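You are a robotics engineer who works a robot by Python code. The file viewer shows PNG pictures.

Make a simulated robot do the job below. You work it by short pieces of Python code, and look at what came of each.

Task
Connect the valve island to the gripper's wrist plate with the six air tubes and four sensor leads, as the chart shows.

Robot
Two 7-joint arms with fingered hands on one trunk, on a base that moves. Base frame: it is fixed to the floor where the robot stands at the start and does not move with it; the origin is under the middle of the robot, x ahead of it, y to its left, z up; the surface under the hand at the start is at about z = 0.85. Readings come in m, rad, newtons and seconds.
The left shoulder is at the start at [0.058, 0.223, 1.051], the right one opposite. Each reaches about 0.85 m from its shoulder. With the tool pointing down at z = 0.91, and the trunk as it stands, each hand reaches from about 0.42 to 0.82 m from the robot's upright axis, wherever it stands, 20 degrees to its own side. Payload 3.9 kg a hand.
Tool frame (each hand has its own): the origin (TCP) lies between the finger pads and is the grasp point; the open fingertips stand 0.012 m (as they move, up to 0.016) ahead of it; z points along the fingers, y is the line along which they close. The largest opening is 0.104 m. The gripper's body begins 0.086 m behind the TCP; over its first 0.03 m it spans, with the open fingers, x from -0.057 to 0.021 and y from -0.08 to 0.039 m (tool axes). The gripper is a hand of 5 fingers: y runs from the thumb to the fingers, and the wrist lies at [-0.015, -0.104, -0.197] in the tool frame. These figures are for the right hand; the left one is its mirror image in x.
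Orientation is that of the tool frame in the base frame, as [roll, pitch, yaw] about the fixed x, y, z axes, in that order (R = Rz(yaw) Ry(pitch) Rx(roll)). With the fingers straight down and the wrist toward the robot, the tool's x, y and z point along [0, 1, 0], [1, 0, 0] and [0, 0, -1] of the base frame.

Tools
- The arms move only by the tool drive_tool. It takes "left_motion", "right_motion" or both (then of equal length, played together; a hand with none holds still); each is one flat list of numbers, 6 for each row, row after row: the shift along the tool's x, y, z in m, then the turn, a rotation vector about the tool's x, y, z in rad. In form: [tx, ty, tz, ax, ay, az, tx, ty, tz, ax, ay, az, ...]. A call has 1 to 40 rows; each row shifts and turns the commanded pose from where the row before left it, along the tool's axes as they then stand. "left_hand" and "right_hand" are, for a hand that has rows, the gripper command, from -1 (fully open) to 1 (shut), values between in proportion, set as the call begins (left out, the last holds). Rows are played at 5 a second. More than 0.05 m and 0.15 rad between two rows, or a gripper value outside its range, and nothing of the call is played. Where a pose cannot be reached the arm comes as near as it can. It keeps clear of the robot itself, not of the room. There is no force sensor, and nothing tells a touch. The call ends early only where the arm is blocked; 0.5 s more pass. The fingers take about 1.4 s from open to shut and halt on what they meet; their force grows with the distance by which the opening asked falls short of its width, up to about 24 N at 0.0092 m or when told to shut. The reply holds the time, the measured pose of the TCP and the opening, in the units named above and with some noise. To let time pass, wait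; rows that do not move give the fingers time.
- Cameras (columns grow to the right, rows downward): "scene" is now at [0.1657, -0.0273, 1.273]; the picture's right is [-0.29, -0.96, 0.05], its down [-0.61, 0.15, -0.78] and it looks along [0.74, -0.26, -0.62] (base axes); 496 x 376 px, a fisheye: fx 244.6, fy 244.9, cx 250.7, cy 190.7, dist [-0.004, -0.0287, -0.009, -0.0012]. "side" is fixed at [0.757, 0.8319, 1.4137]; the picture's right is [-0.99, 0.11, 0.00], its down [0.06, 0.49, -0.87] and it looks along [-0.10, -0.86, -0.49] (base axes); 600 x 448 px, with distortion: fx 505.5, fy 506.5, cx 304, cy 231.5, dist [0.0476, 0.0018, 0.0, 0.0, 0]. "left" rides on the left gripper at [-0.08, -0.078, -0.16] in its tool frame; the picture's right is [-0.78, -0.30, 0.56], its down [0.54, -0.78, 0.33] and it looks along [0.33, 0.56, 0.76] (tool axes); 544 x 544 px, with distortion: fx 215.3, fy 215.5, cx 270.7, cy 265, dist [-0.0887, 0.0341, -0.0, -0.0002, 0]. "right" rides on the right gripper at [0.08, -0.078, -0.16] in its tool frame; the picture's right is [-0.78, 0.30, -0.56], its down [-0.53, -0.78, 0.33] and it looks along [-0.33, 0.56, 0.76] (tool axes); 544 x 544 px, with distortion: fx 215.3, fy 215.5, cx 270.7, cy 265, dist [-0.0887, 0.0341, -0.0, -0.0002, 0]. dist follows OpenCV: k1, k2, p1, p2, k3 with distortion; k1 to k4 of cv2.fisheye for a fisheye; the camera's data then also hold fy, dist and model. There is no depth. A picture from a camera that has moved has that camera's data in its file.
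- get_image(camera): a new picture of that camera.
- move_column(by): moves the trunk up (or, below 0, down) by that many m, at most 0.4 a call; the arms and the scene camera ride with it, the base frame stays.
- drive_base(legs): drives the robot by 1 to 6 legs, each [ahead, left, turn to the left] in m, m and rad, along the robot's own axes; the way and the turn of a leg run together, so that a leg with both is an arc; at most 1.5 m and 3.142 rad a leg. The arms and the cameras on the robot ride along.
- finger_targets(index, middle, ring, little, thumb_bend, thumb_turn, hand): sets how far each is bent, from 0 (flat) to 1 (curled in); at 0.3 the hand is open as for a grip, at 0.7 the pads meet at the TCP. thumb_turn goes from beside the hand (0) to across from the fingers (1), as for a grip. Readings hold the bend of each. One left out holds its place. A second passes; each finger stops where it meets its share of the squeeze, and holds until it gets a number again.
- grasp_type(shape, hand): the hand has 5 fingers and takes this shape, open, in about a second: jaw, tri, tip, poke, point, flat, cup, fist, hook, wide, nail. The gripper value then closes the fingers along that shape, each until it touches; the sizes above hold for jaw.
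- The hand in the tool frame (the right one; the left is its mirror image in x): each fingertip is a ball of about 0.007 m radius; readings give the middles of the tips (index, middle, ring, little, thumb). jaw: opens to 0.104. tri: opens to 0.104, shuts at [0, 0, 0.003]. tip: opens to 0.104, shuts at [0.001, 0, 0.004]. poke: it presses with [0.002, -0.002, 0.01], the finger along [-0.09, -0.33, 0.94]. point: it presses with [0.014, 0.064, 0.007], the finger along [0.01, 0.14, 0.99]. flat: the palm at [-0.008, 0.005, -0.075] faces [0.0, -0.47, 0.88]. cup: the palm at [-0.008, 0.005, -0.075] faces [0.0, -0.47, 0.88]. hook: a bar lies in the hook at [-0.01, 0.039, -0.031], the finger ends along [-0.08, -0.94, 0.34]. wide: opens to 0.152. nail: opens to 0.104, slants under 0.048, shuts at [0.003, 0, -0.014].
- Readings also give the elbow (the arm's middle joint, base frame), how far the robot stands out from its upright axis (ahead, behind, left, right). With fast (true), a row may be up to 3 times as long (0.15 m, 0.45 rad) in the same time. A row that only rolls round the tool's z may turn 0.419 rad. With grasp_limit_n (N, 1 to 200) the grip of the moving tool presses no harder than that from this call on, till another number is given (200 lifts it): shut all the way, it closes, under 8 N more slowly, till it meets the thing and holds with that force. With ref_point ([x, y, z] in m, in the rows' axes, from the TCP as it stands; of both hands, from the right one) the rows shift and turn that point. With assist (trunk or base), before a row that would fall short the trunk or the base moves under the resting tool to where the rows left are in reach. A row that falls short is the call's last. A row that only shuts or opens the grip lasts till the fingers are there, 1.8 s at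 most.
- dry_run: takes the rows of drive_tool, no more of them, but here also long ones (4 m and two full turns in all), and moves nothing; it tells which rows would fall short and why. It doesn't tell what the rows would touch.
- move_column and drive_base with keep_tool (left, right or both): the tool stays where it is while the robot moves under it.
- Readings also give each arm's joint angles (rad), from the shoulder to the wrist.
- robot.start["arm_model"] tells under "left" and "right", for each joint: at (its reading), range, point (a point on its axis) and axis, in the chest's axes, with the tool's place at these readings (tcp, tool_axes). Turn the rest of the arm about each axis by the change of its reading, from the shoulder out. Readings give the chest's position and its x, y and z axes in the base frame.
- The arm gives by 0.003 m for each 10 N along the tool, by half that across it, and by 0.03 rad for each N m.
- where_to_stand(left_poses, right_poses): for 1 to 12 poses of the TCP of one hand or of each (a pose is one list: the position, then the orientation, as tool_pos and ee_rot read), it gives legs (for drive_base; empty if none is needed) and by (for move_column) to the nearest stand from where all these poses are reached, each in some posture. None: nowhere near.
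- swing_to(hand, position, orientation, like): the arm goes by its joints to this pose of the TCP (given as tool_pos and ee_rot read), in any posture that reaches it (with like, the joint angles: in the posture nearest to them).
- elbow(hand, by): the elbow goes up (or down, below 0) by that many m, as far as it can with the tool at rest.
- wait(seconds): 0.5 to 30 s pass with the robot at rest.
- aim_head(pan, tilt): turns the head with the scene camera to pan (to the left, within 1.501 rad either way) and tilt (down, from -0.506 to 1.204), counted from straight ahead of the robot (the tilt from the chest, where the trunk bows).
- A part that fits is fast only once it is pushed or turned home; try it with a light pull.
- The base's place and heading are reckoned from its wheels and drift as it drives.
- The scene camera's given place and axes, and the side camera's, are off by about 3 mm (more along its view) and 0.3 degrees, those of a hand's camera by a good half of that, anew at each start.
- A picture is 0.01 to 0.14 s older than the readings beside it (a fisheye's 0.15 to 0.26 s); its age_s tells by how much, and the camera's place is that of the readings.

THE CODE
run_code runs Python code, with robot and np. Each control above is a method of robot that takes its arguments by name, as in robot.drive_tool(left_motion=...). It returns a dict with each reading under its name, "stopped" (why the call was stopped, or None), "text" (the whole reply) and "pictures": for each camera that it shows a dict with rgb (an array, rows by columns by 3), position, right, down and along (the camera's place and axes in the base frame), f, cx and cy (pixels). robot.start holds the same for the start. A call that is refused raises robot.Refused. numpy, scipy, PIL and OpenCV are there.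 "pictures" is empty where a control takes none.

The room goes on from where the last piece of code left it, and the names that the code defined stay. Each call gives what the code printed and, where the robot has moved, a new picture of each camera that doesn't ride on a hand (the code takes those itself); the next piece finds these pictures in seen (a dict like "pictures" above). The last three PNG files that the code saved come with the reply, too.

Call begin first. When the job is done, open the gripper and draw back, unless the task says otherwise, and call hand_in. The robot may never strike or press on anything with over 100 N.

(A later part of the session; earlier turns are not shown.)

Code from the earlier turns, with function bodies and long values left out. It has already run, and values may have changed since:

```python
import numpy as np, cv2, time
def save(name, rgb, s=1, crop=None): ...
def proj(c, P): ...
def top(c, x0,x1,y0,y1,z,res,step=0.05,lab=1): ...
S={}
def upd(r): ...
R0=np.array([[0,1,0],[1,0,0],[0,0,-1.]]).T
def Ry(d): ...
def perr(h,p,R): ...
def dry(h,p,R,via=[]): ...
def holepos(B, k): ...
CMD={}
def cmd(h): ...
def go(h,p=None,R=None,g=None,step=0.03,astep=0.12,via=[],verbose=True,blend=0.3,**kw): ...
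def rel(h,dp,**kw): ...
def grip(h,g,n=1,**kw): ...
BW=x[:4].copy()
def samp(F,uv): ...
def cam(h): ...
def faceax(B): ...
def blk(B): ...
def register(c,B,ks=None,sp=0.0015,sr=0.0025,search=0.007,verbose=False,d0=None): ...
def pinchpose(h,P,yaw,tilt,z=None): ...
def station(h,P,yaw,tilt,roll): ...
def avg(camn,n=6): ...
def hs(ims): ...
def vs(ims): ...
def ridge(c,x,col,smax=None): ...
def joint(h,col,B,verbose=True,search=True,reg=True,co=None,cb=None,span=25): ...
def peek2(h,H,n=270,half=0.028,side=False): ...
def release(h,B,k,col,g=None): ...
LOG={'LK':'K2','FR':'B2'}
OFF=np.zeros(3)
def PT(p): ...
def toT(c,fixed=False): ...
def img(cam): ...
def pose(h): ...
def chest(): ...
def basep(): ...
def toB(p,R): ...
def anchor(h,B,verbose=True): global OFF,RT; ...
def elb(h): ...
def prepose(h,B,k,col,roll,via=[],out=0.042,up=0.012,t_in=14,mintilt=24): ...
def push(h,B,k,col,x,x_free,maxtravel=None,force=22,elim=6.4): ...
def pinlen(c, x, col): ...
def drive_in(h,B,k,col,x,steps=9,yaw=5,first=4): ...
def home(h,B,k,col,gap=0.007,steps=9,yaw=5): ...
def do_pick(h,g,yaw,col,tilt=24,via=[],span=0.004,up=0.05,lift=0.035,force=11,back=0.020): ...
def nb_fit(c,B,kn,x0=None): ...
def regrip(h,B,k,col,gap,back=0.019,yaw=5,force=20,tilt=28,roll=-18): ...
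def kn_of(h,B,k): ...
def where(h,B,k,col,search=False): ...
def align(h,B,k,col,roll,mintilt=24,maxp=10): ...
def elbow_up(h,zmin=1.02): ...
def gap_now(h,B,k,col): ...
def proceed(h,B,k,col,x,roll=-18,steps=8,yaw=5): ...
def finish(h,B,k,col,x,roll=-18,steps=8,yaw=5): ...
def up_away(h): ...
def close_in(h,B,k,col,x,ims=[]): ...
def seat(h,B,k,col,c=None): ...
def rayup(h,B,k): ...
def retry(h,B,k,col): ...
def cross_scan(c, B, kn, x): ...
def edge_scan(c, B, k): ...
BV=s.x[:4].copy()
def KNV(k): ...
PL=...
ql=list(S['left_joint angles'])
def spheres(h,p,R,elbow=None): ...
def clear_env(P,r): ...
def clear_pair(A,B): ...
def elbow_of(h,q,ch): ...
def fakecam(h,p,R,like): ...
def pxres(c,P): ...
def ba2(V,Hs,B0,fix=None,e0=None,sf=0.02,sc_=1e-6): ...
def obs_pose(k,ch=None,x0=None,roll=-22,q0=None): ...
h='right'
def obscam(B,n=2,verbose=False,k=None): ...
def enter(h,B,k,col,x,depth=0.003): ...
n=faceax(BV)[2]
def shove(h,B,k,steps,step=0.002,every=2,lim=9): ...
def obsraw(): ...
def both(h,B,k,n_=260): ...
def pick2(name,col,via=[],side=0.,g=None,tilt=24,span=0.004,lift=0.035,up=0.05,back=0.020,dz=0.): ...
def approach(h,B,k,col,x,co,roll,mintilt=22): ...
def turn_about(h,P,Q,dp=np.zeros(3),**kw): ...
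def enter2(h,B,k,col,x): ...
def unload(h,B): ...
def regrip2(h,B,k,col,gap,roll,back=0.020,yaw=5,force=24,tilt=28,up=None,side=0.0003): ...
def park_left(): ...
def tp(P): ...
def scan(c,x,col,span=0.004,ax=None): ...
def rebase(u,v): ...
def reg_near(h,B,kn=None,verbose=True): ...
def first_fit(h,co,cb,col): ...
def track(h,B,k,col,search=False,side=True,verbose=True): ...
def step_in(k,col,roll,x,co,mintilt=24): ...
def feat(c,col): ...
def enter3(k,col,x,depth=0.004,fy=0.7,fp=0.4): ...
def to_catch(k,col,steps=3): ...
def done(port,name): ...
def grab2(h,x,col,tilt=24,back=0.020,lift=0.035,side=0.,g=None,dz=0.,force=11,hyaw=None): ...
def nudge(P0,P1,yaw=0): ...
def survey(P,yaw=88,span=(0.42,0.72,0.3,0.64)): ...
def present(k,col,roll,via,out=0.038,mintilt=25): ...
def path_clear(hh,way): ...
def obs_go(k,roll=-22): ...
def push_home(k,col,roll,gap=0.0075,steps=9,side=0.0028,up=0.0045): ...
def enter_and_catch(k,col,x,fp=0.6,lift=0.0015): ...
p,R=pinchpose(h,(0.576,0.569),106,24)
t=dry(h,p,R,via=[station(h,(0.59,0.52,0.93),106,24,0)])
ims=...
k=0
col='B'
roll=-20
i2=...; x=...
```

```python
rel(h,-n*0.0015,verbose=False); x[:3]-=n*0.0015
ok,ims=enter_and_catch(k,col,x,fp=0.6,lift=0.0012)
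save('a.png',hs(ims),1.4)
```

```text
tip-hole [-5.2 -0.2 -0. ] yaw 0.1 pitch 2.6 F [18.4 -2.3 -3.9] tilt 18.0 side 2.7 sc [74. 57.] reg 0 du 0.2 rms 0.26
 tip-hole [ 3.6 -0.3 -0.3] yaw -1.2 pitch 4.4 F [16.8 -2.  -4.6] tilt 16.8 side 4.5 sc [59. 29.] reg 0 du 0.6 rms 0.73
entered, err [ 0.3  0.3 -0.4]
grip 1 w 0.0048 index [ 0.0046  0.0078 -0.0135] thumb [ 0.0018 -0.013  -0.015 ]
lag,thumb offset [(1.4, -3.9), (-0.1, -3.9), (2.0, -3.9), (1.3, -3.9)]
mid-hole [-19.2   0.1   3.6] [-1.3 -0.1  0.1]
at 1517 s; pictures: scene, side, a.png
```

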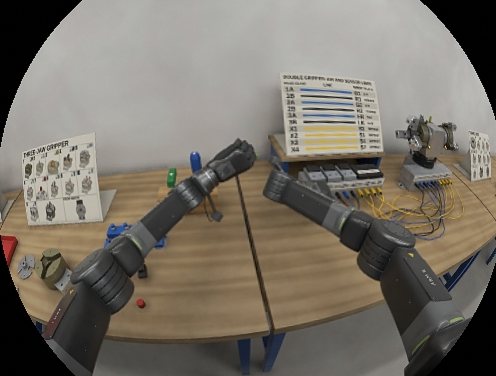

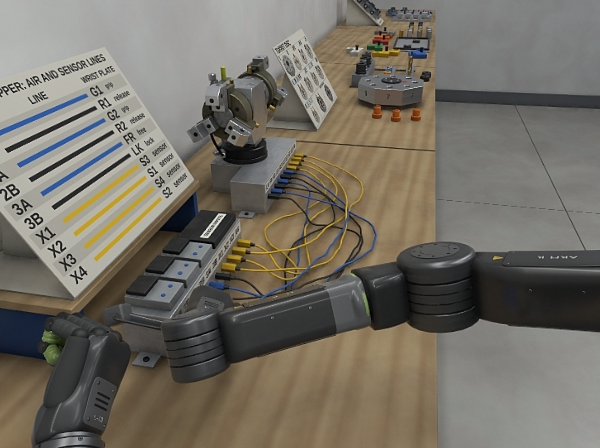

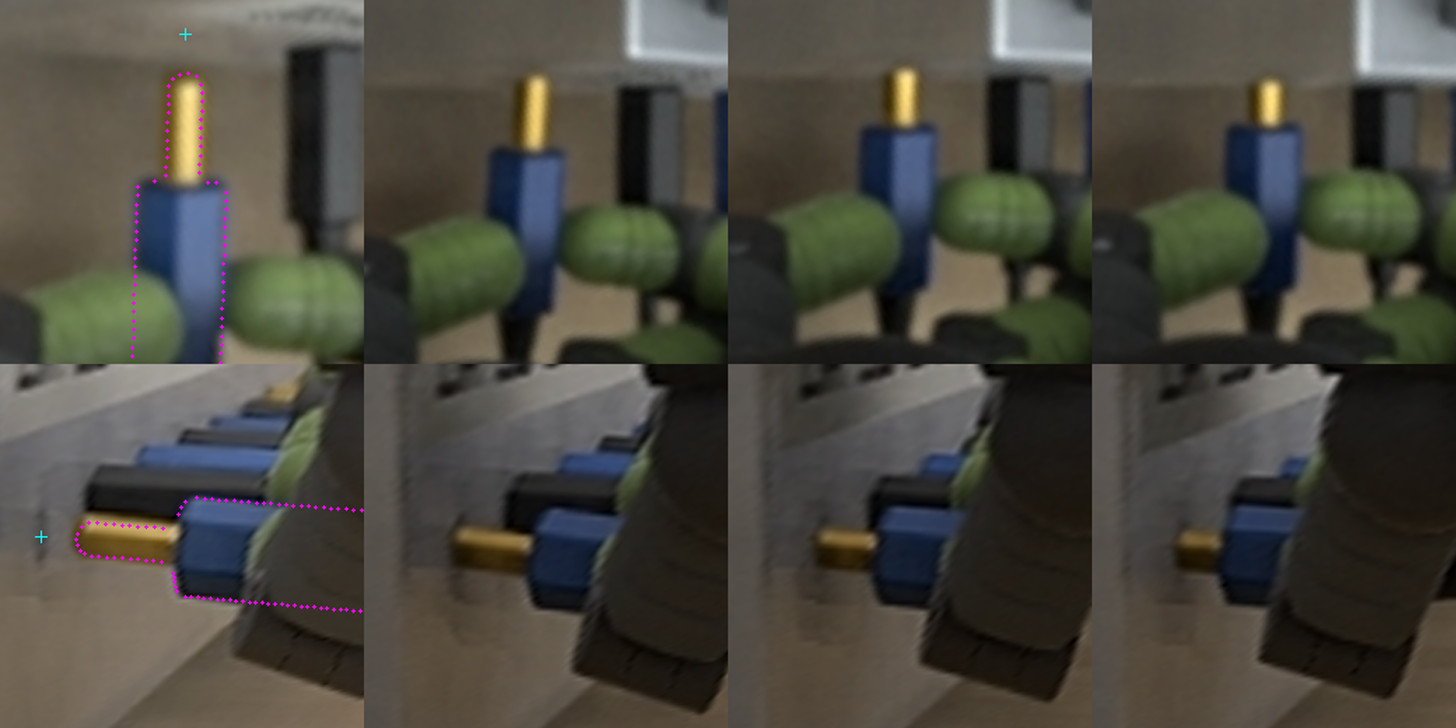

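```python
unload(h,BV)
ims=regrip2(h,BV,k,col,0.006,roll,side=0.0026,up=0.0036,back=0.0205,force=24); ims.append(both(h,BV,k)); print(np.round(perr(h,*CMD[h])[0],1))
ims+=shove(h,BV,k,8,every=2,lim=7)
save('a.png',hs(ims),1.0)
```

```text
grip 0.6 w 0.0216 index [ 0.003   0.0175 -0.0136] thumb [ 0.0018 -0.0187 -0.0143]
grip 1 w 0.0049 index [ 0.0053  0.0082 -0.0131] thumb [ 0.0031 -0.0153 -0.014 ]
[-0.6  2.3  0.2]
lag,thumb offset [(0.4, -1.1), (2.2, -3.0), (2.3, -3.0), (3.9, -3.0), (4.3, -4.3), (3.0, -4.3), (2.4, -4.2), (4.3, -4.2)]
at 1527 s; pictures: scene, side, a.png
```

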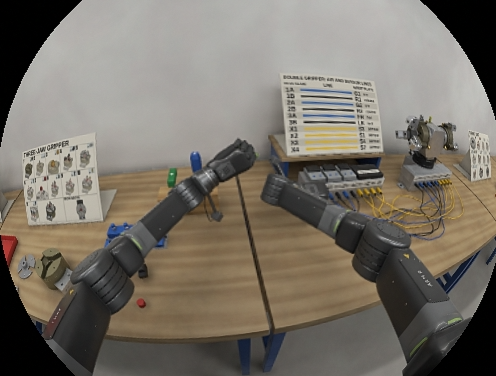

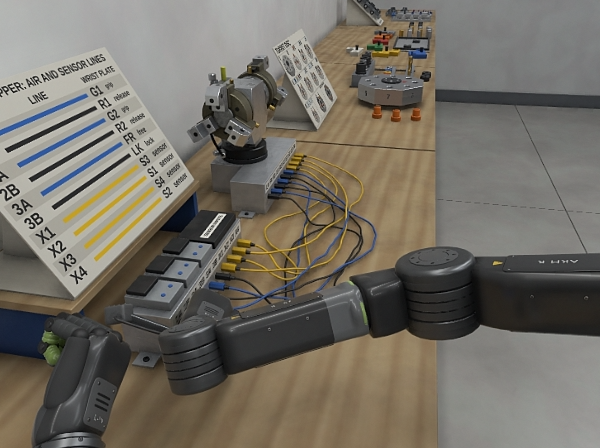

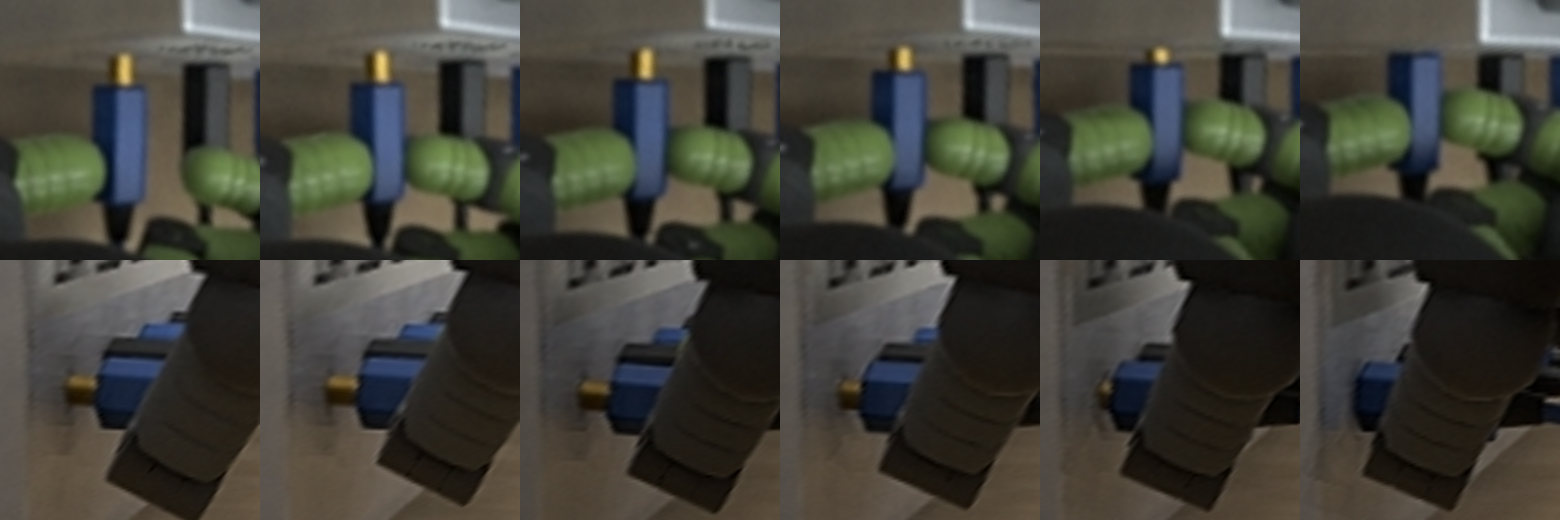

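```python
shove(h,BV,k,1)
ims=done('1A','B1'); save('a.png',hs(ims)); print(LOG)
b=basep(); go(h,[b[0]+0.50,b[1]-0.36,1.13],Ry(-30)@R0,via=[station(h,(0.62,0.46,1.02),40,24,0)],verbose=False); print(S['right_joint angles'],elb(h))
# left hand: back to the plain posture, in free air near the robot
p,R=cmd('left'); print(dry('left',[b[0]+0.50,b[1]+0.36,1.17],Ry(-30)@R0)[:200], S['left_joint angles'])
```

```text
lag,thumb offset [(6.5, -4.5)]
grip 1 w 0.0045 index [ 0.0042  0.0085 -0.0124] thumb [ 0.     -0.0127 -0.0151]
grip 0.56 w 0.0239 index [ 0.0015  0.018  -0.0138] thumb [ 0.0017 -0.0196 -0.0147]
seat 0 gap mm 0.5 score 5 reg 6
left parked [0.6111 1.0384 1.1995] [0.208 1.323 1.095]
{'LK': 'K2', 'FR': 'B2', 'R1': 'K1', 'G1': 'B1', 'R2': 'K3', 'G2': 'B3', 'S1': 'Y1', 'S2': 'Y2', 'S3': 'Y4', 'S4': 'Y3', 'X4': 'Y2', 'X3': 'Y3', 'X2': 'Y1', 'X1': 'Y4', '3B': 'K2', '3A': 'B2', '2B': 'K3', '2A': 'B3', '1B': 'K1', '1A': 'B1'}
[1.449, 1.412, -0.922, 2.136, 1.005, -1.089, 0.791] [0.152 0.254 1.128]
every row is in reach
left fingertips at the last pose, as now bent (base frame): [[0.879, 0.915, 1.217], [0.883, 0.93, 1.215], [0.884, 0.945, 1.219], [0.885, 0.958, 1.222], [0.911, 0.888, 1.196]] [1.267, 1.229, -1.054, 1.696, 0.295, 0.672, 0.134]
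at 1542 s; pictures: scene, side, a.png
```

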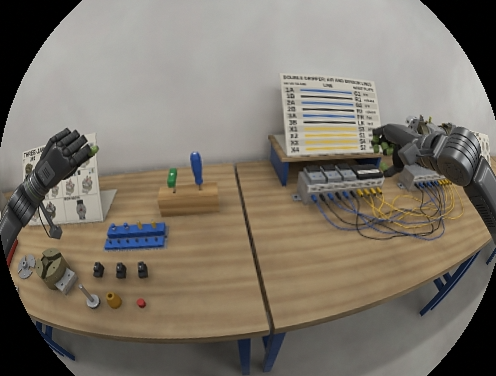

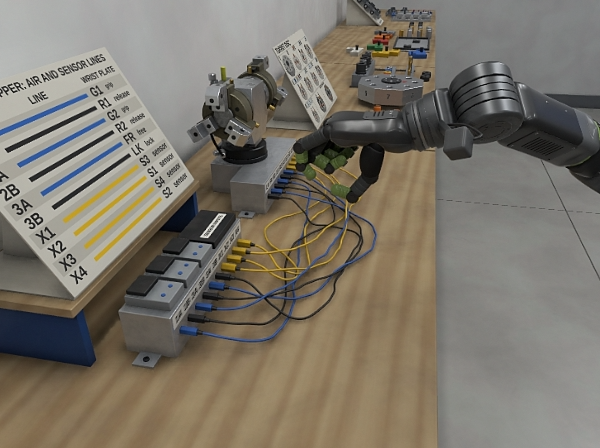

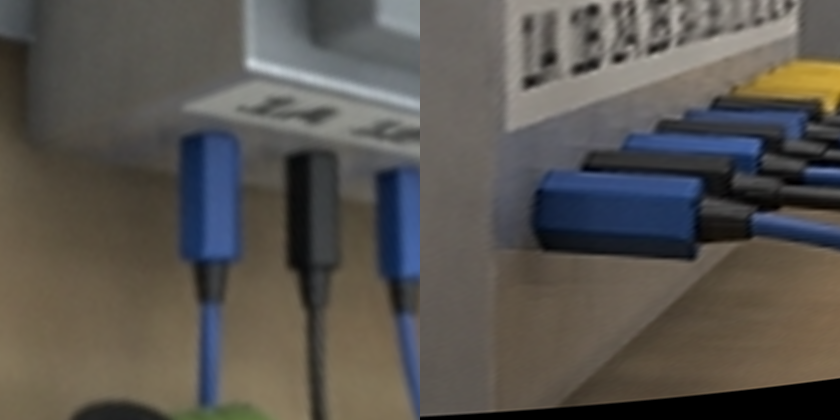

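```python
rebase(-0.14,0.70); b=basep()
pl=np.array([b[0]+0.51,b[1]+0.40,1.18]); po_,eu=toB(pl,Ry(-30)@R0)
try:
    r=upd(robot.swing_to(hand='left',position=[float(v) for v in po_],orientation=[float(v) for v in eu],like=[float(v) for v in ql])); print(r['stopped'],S['left_joint angles'],pose('left')[0],elb('left'))
except robot.Refused as e: print(e)
upd(robot.grasp_type(shape='nail',hand='left')); grip('left',0.5); CMD.clear()
rebase(-0.14,0.02); rebase(0.04,0.02); upd(robot.aim_head(pan=0.1,tilt=0.55)); print(pose('left')[0],pose('right')[0])
```

```text
base [-0.1465  0.6979 -0.002 ] None
None [1.508, 1.398, -0.827, 1.946, 1.176, -1.131, 0.557] [0.3637 1.0983 1.1802] [-0.046  1.238  1.133]
grip 0.5 w 0.0263 index [-0.0021  0.0209 -0.0139] thumb [-0.0018 -0.0209 -0.0153]
base [-0.1466  0.0197 -0.005 ] None
base [0.0414 0.0159 0.004 ] None
[0.5552 0.4182 1.18  ] [ 0.5489 -0.333   1.1333]
at 1558 s; pictures: scene, side
```

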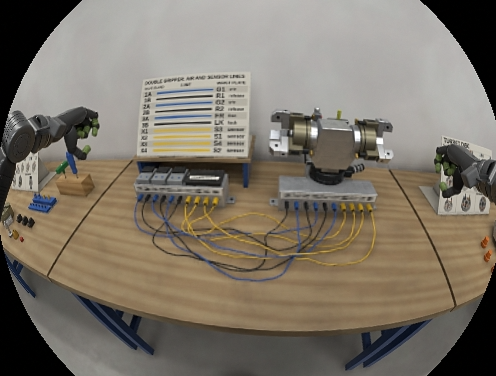

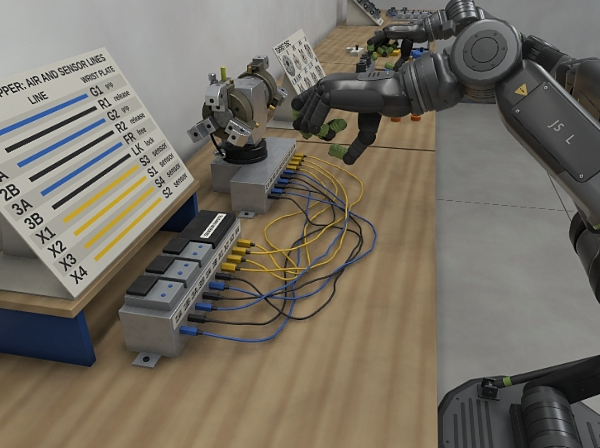

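```python
OV=[]
for P,yaw,tilt in [((0.60,0.52,1.07),-80,30),((0.60,0.32,1.07),-80,30),((0.58,0.10,1.06),-80,32)]:
    p,R=station('left',P,yaw,tilt,0); t=dry('left',p,R)
    if 'fall short' in t: print(P,t[:150]); continue
    go('left',p,R,verbose=False); elbow_up('left')
    cs=[cam('left') for i in range(3)]; c=dict(cs[-1]); c['rgb']=np.mean([q['rgb'] for q in cs],0).astype(np.uint8); OV.append(c)
    if len(OV)==1: anchor('left',BV); OV[0]=cam('left')
    print(np.round(c['position'],3))
for nm,c,(v0,v1) in zip('abc',OV,((0.1,0.55),(-0.12,0.35),(-0.35,0.12))): save(nm+'.png',top(c,0.46,0.82,v0,v1,0.86,0.0004,0.05,1))
```

```text
reg left H  L 0123456789 d [ 5.2  8.4  0.1  2.6 -1.6 -1.1] rms 0.1
reg left H  L 0123456789 d [ 0.1 -0.4  0.1  1.4 -0.  -0.7] rms 0.1
OFF [ 5.1 11.8  0. ] base [0.0464 0.0261 0.0022]
reg left H  L 0123456789 d [ 0.1 -0.2 -0.   0.8 -0.1 -0.4] rms 0.09
[0.523 0.511 1.234]
[0.523 0.31  1.234]
[0.503 0.095 1.225]
at 1565 s; pictures: scene, side, a.png, b.png, c.png
```

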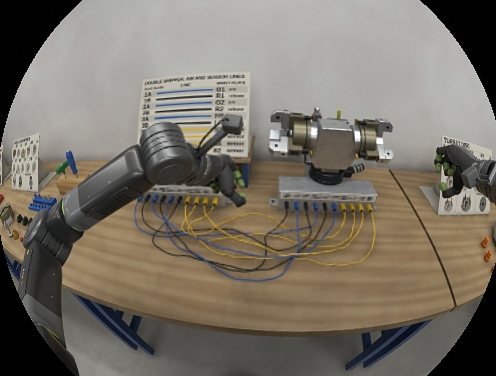

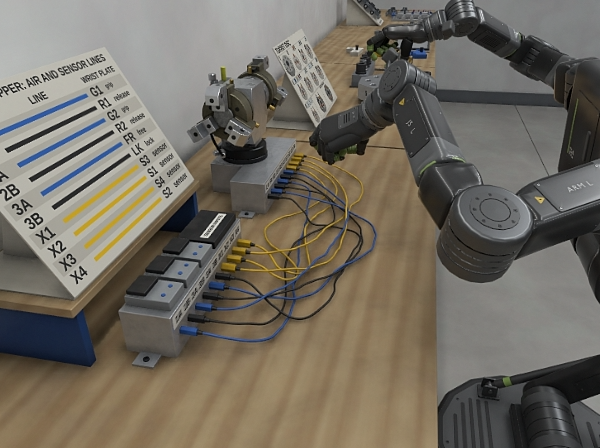

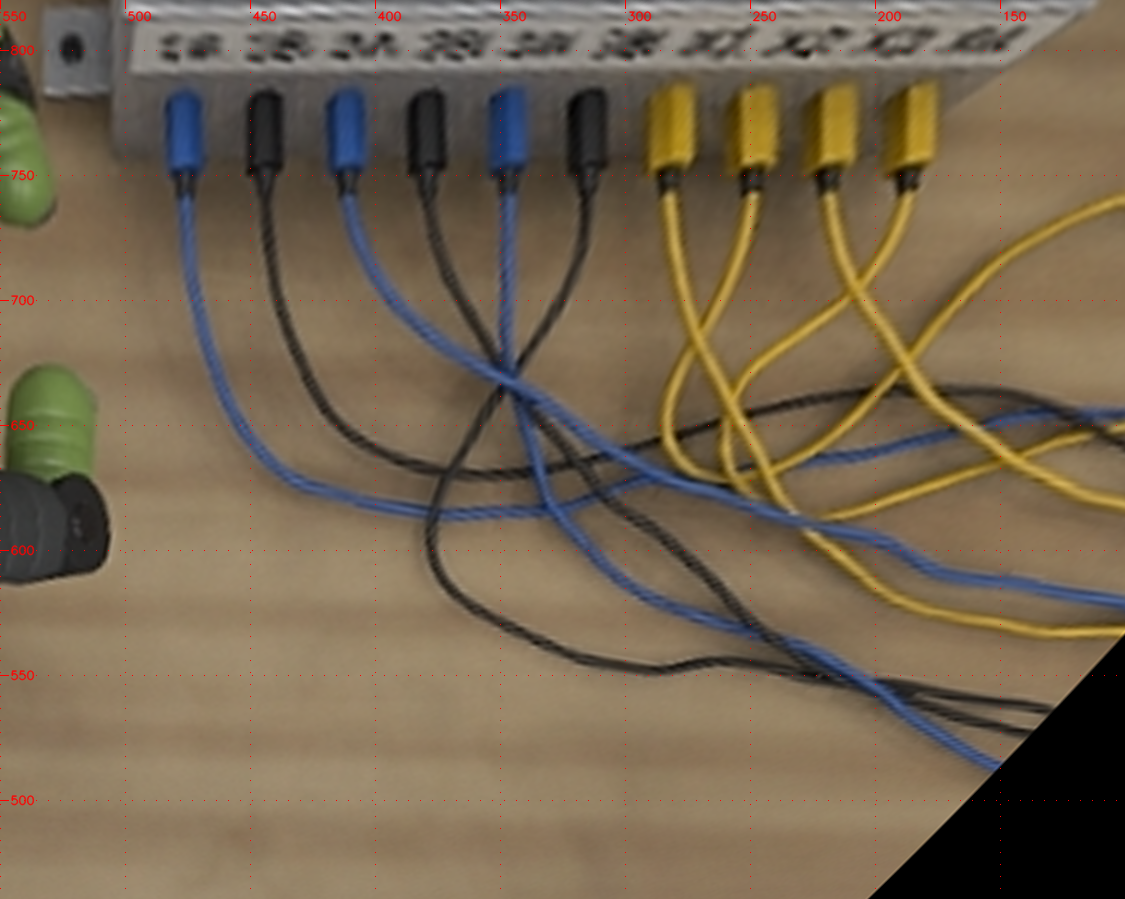

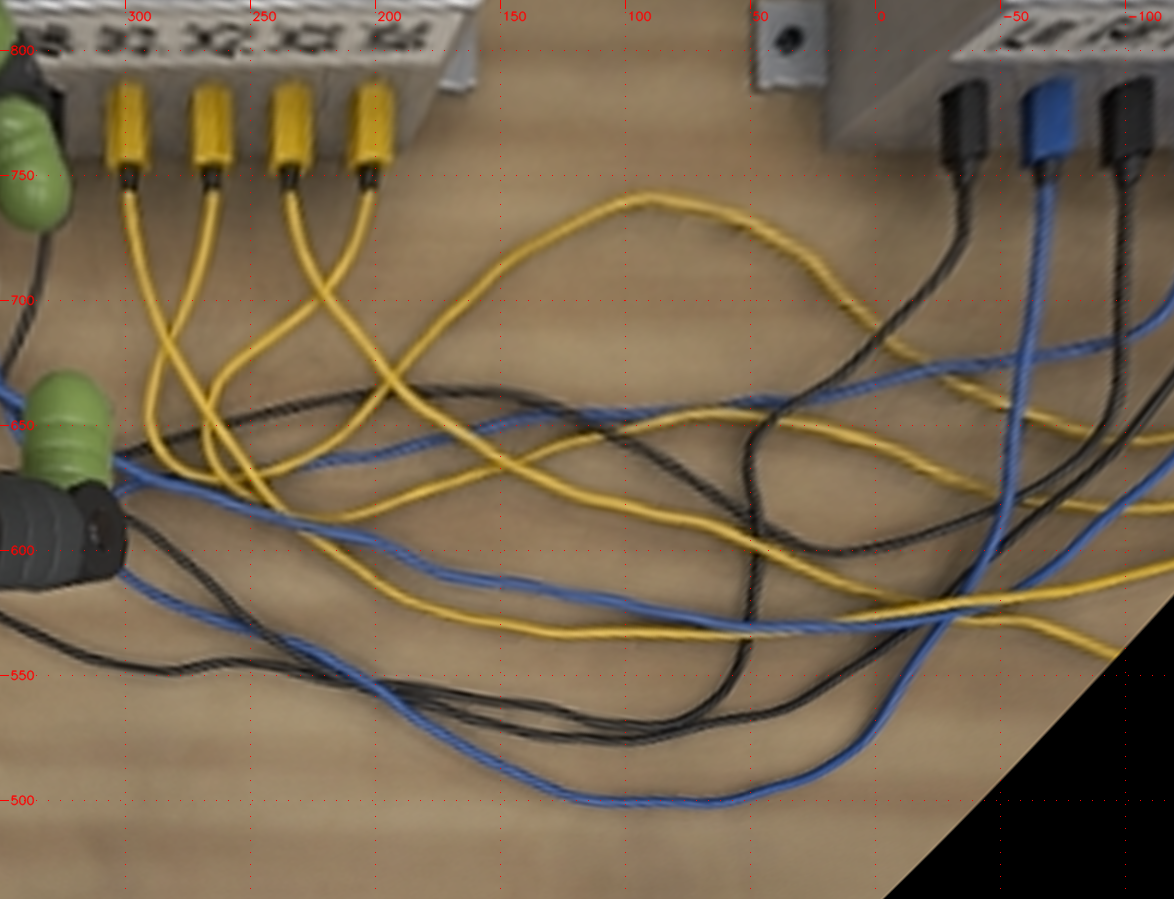

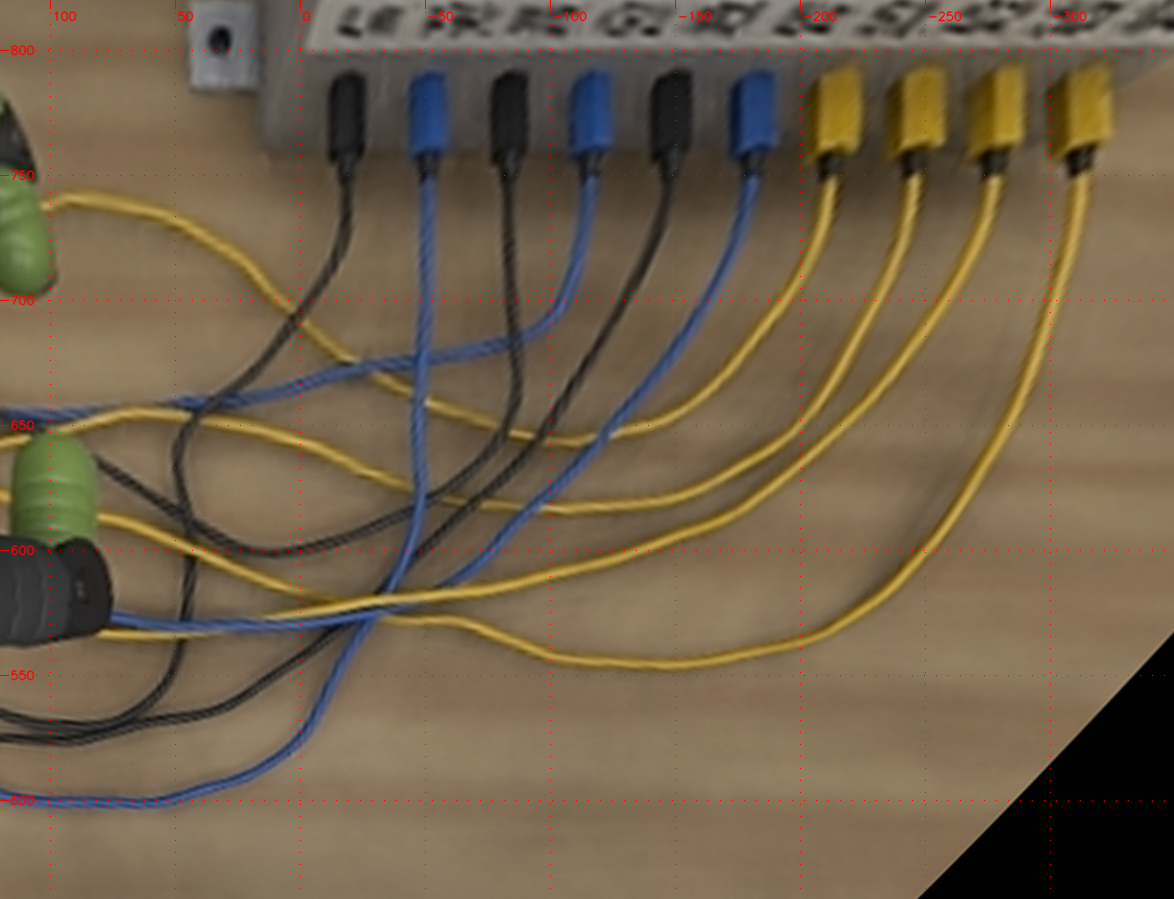

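```python
def seatviews(B,ks,yaw=-8,tilt=20):
    out=[]
    for kk in ks:
        Hh=holepos(B,kk); p,R=station('left',(Hh[0]-0.06,Hh[1]+0.085,0.965),yaw,tilt,0); t=dry('left',p,R,via=[(p+[-0.05,0,0.03],R)])
        if 'fall short' in t: print(kk,t[:150]); continue
        go('left',p,R,via=[(p+[-0.05,0,0.03],R)],verbose=False); elbow_up('left')
        cs=[cam('left') for i in range(3)]; c=dict(cs[-1]); c['rgb']=np.mean([q['rgb'] for q in cs],0).astype(np.uint8); c=register(c,B,verbose=True); print(np.round(c['position'],3))
        out.append((kk,c)); rel('left',[-0.05,0,0.03],verbose=False)
    return out
go('left',*station('left',(0.60,0.25,1.05),-45,22,0),verbose=False)
SV=seatviews(BV,[8,4.5,1])
def seatim(B,kk,c): Hh=holepos(B,kk); return top(c,Hh[0]-0.05,Hh[0]+0.012,Hh[1]-0.07,Hh[1]+0.07,0.8877,0.00014,0,1)
save('a.png',vs([seatim(BV,kk,c) for kk,c in SV]))
```

```text
reg left H  L 0123456789 d [ 0.9  0.8 -1.  -0.7 -0.4 -1.1] rms 0.23
[0.716 0.246 1.128]
reg left H  L 01234567 d [ 0.5 -0.4  0.5 -0.6 -0.4 -0.8] rms 0.16
[0.714 0.352 1.127]
reg left H  L 0123 d [-0.4  0.6  0.9 -0.3  0.1 -1.3] rms 0.13
[0.715 0.453 1.127]
at 1578 s; pictures: scene, side, a.png
```

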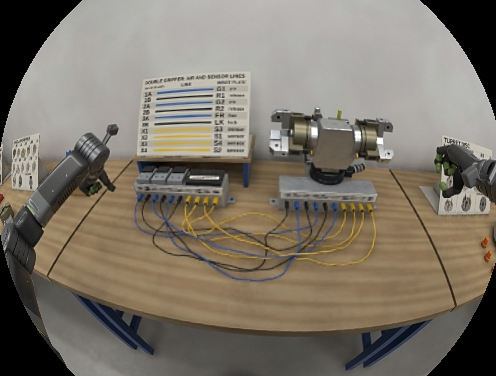

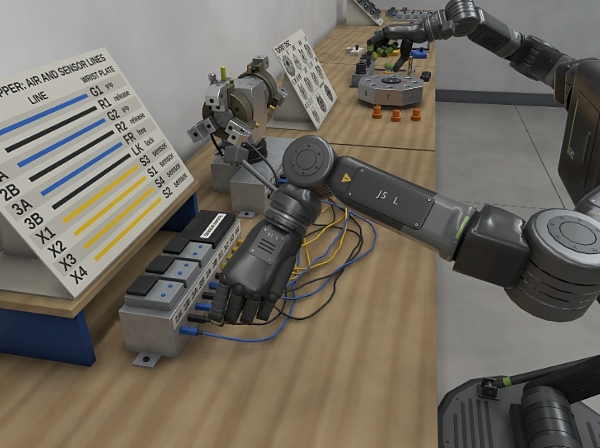

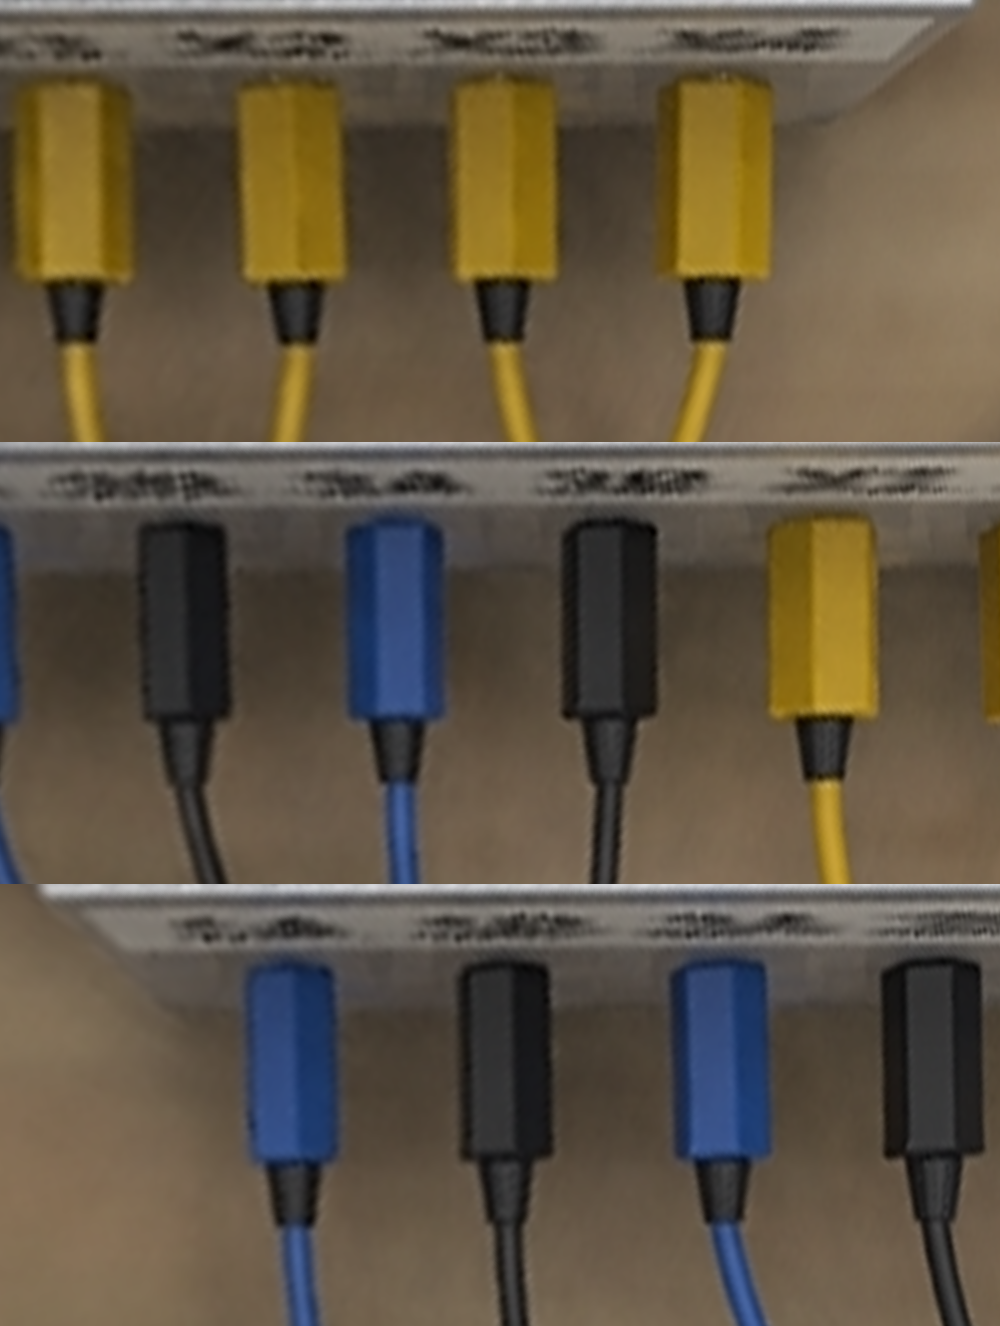

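```python
b=basep(); go('left',[0.55,b[1]+0.40,1.10],Ry(-30)@R0,verbose=False)
go('right',[0.50,b[1]-0.36,1.2],Ry(-30)@R0,verbose=False)
rebase(0.04,-0.42)
go('left',*station('left',(0.58,0.0,1.0),-40,25,0),verbose=False); elbow_up('left'); c=anchor('left',BW)
def seatviews(B,ks,yaw=-8,tilt=20,back=0.10):
    out=[]
    for kk in ks:
        Hh=holepos(B,kk); p,R=station('left',(Hh[0]-back,Hh[1]+0.085,0.95),yaw,tilt,0); t=dry('left',p,R,via=[(p+[-0.03,0,0.02],R)])
        if 'fall short' in t: print(kk,t[:150]); continue
        go('left',p,R,via=[(p+[-0.03,0,0.02],R)],verbose=False); elbow_up('left')
        cs=[cam('left') for i in range(3)]; c=dict(cs[-1]); c['rgb']=np.mean([q['rgb'] for q in cs],0).astype(np.uint8); c=register(c,B,verbose=True); print(np.round(c['position'],3))
        out.append((kk,c)); rel('left',[-0.03,0,0.02],verbose=False)
    return out
sd=img('side'); cS=img('scene'); save('b.png',sd['rgb'],4,crop=(170,40,330,220))
SW=seatviews(BW,[1,4.5,7.5],back=0.11)
save('a.png',vs([seatim(BW,kk,c) for kk,c in SW]))
```

```text
base [ 0.0425 -0.4253  0.0032] None
reg left H  L 0123456 d [ 4.5  0.1  0.3  1.5 -1.2  1.2] rms 0.04
anchor failed
reg: nothing found
[ 0.669 -0.036  1.113]
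reg: nothing found
[ 0.671 -0.14   1.113]
reg: nothing found
[ 0.67  -0.231  1.114]
at 1598 s; pictures: scene, side, b.png, a.png
```

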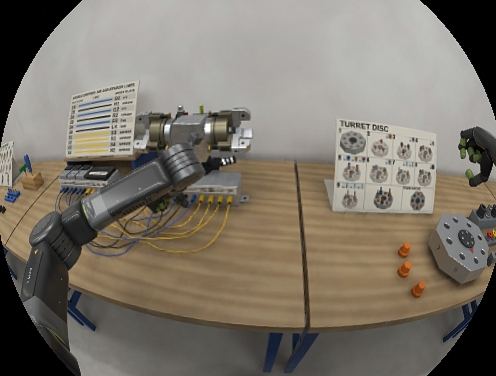

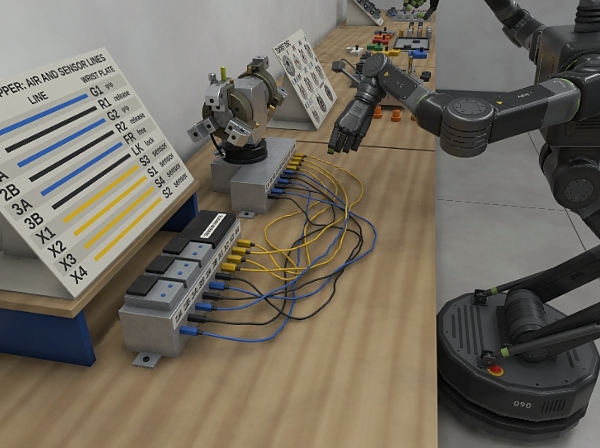

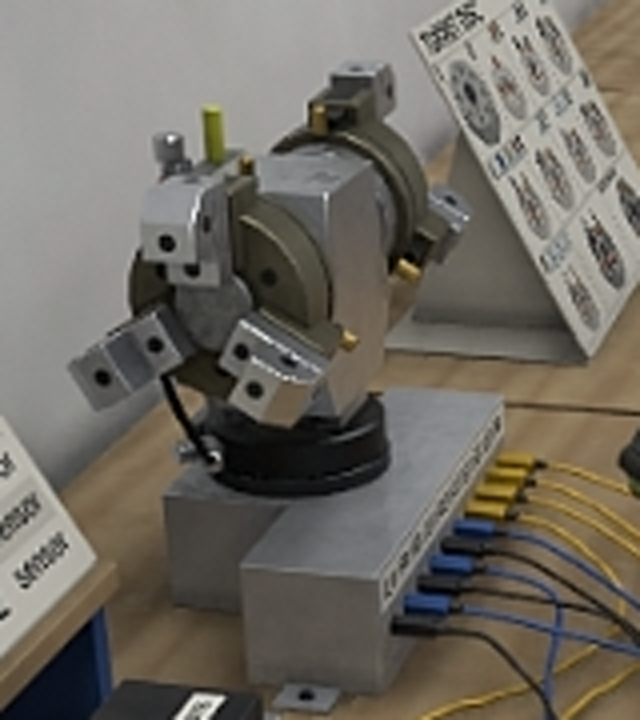

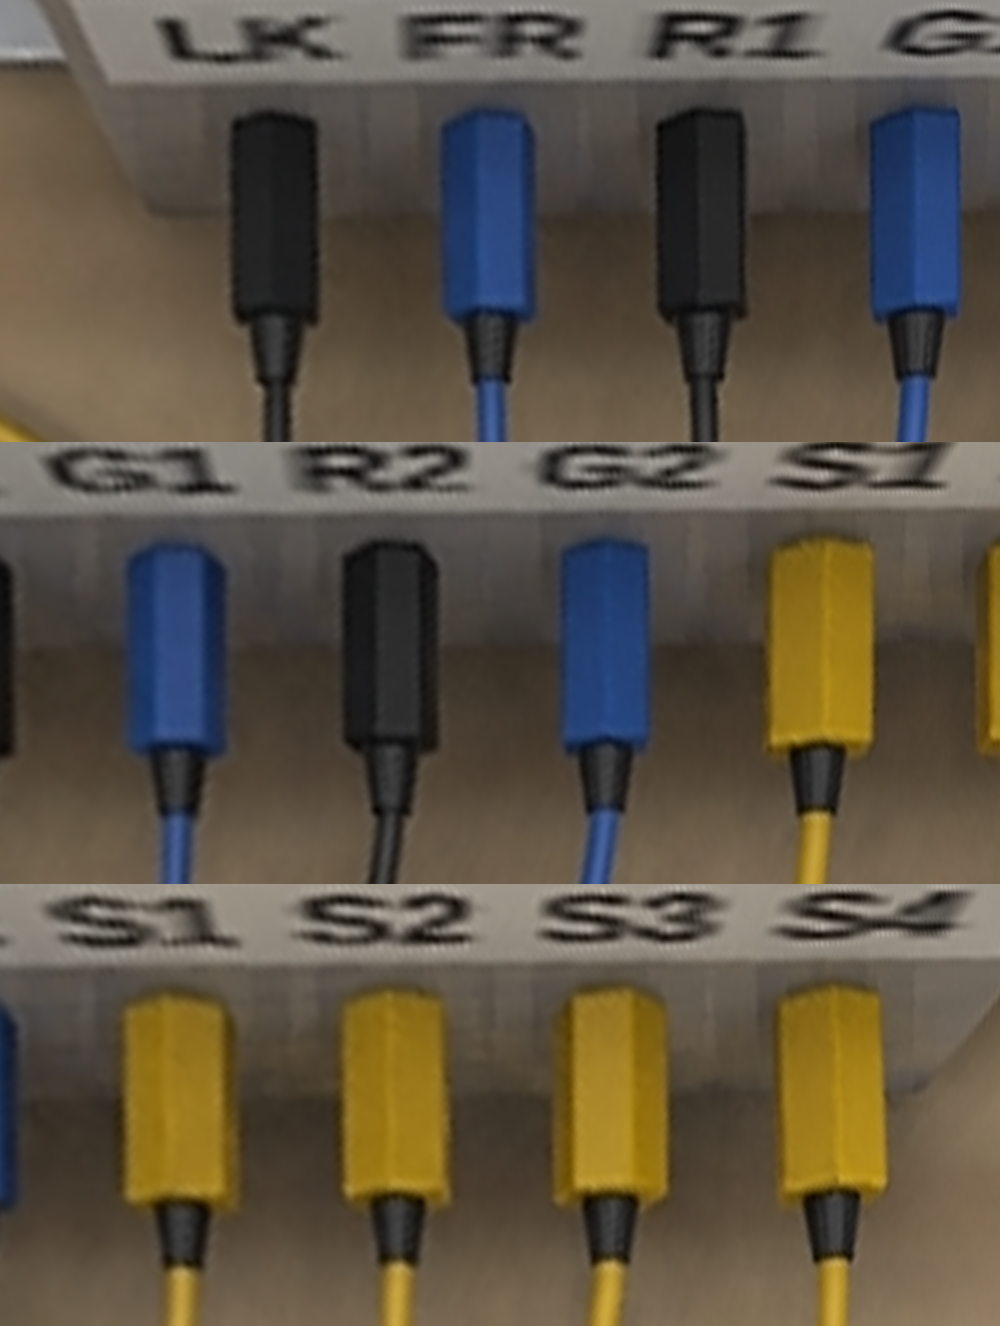

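```python
OFF[0]+=0.0055; CMD.clear()
SW2=seatviews(BW,[7.5,6],back=0.062)
ims=[]
for kk,c in SW2: ims.append(seatim(BW,7.0,c))
save('a.png',vs(ims))
def rear_u(c,B,kk):
    Hh=holepos(B,kk); nn=faceax(B)[2]; ev=faceax(B)[0]; s=np.arange(0.020,0.045,0.0001); f=feat(c,'Y')[1]
    pr=np.mean([samp(f,proj(c,Hh-nn*s[:,None]+ev*o+[0,0,0.003])[None])[0] for o in (-0.001,0,0.001)],0); g=np.gradient(cv2.GaussianBlur(pr[None],(0,0),3)[0])
    return round(s[g.argmin()]*1000,1),round(s[g.argmax()]*1000,1)
for kk,c in SW2: print([rear_u(c,BW,j) for j in (6,7,8,9)])
print('V',[rear_u(SV[0][1],BV,j) for j in (6,7,8,9)])
```

```text
reg left H  L 0123456789 d [-0.3  0.3 -0.2 -0.4  0.2 -2.3] rms 0.22
[ 0.72  -0.233  1.113]
reg left H  L 012345678 d [-0.9 -0.5 -0.5  2.6  0.5 -1. ] rms 0.15
[ 0.72  -0.189  1.113]
[(np.float64(28.1), np.float64(35.0)), (np.float64(27.7), np.float64(34.7)), (np.float64(27.6), np.float64(34.9)), (np.float64(27.5), np.float64(34.9))]
[(np.float64(28.0), np.float64(35.1)), (np.float64(27.6), np.float64(34.9)), (np.float64(27.6), np.float64(34.9)), (np.float64(27.5), np.float64(35.1))]
V [(np.float64(27.9), np.float64(34.5)), (np.float64(28.4), np.float64(35.0)), (np.float64(28.0), np.float64(35.0)), (np.float64(28.1), np.float64(35.0))]
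at 1603 s; pictures: scene, side, a.png
```

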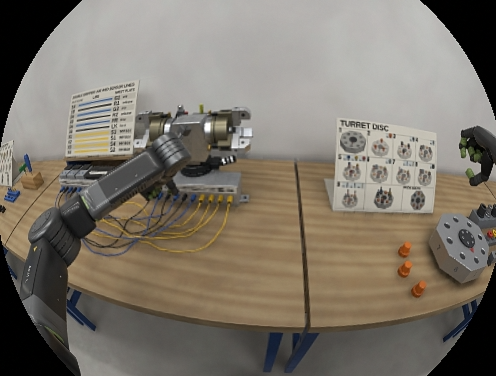

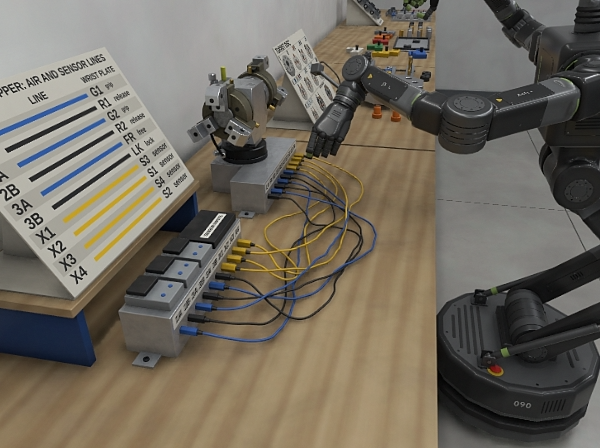

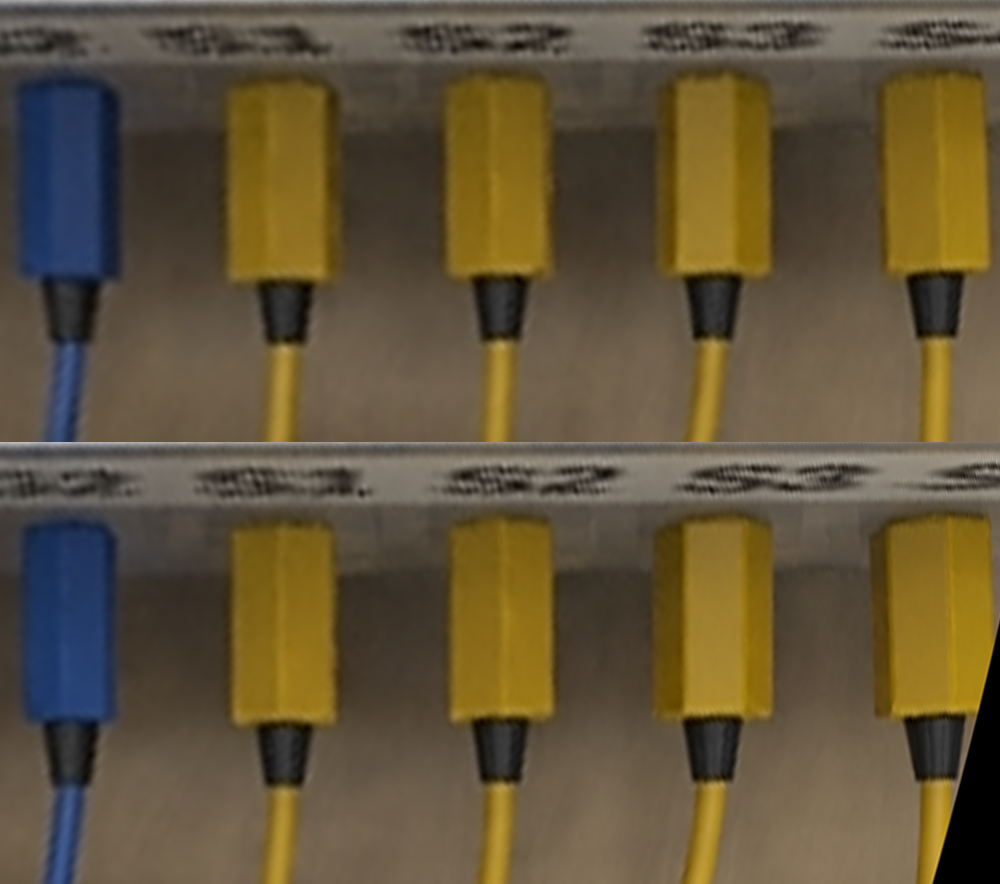

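```python
b=basep(); go('left',[b[0]+0.50,b[1]+0.38,1.13],Ry(-30)@R0,via=[station('left',(0.58,-0.08,1.05),-30,25,0)],verbose=False)
rebase(-0.12,-0.42); rebase(-0.12,0.08)
for hh in ('left','right'):
    upd(robot.grasp_type(shape='jaw',hand=hh)); grip(hh,-1,n=2,grasp_limit_n=200)
upd(robot.aim_head(pan=0.0,tilt=0.5)); upd(robot.wait(seconds=3))
print(pose('left')[0],pose('right')[0])
save('a.png',avg('side',3)['rgb'],2); save('b.png',avg('scene',3)['rgb'],2.4)
```

```text
base [-0.1213 -0.4221  0.0082] None
base [-0.1168  0.084  -0.0008] None
grip -1 w 0.0971 index [-0.0058  0.0557  0.0039] thumb [-0.0003 -0.0591  0.0024]
grip -1 w 0.0985 index [0.0065 0.0538 0.0039] thumb [-0.0003 -0.0592  0.0017]
[0.3908 0.4599 1.1298] [ 0.3359 -0.2782  1.197 ]
at 1628 s; pictures: scene, side, a.png, b.png
```

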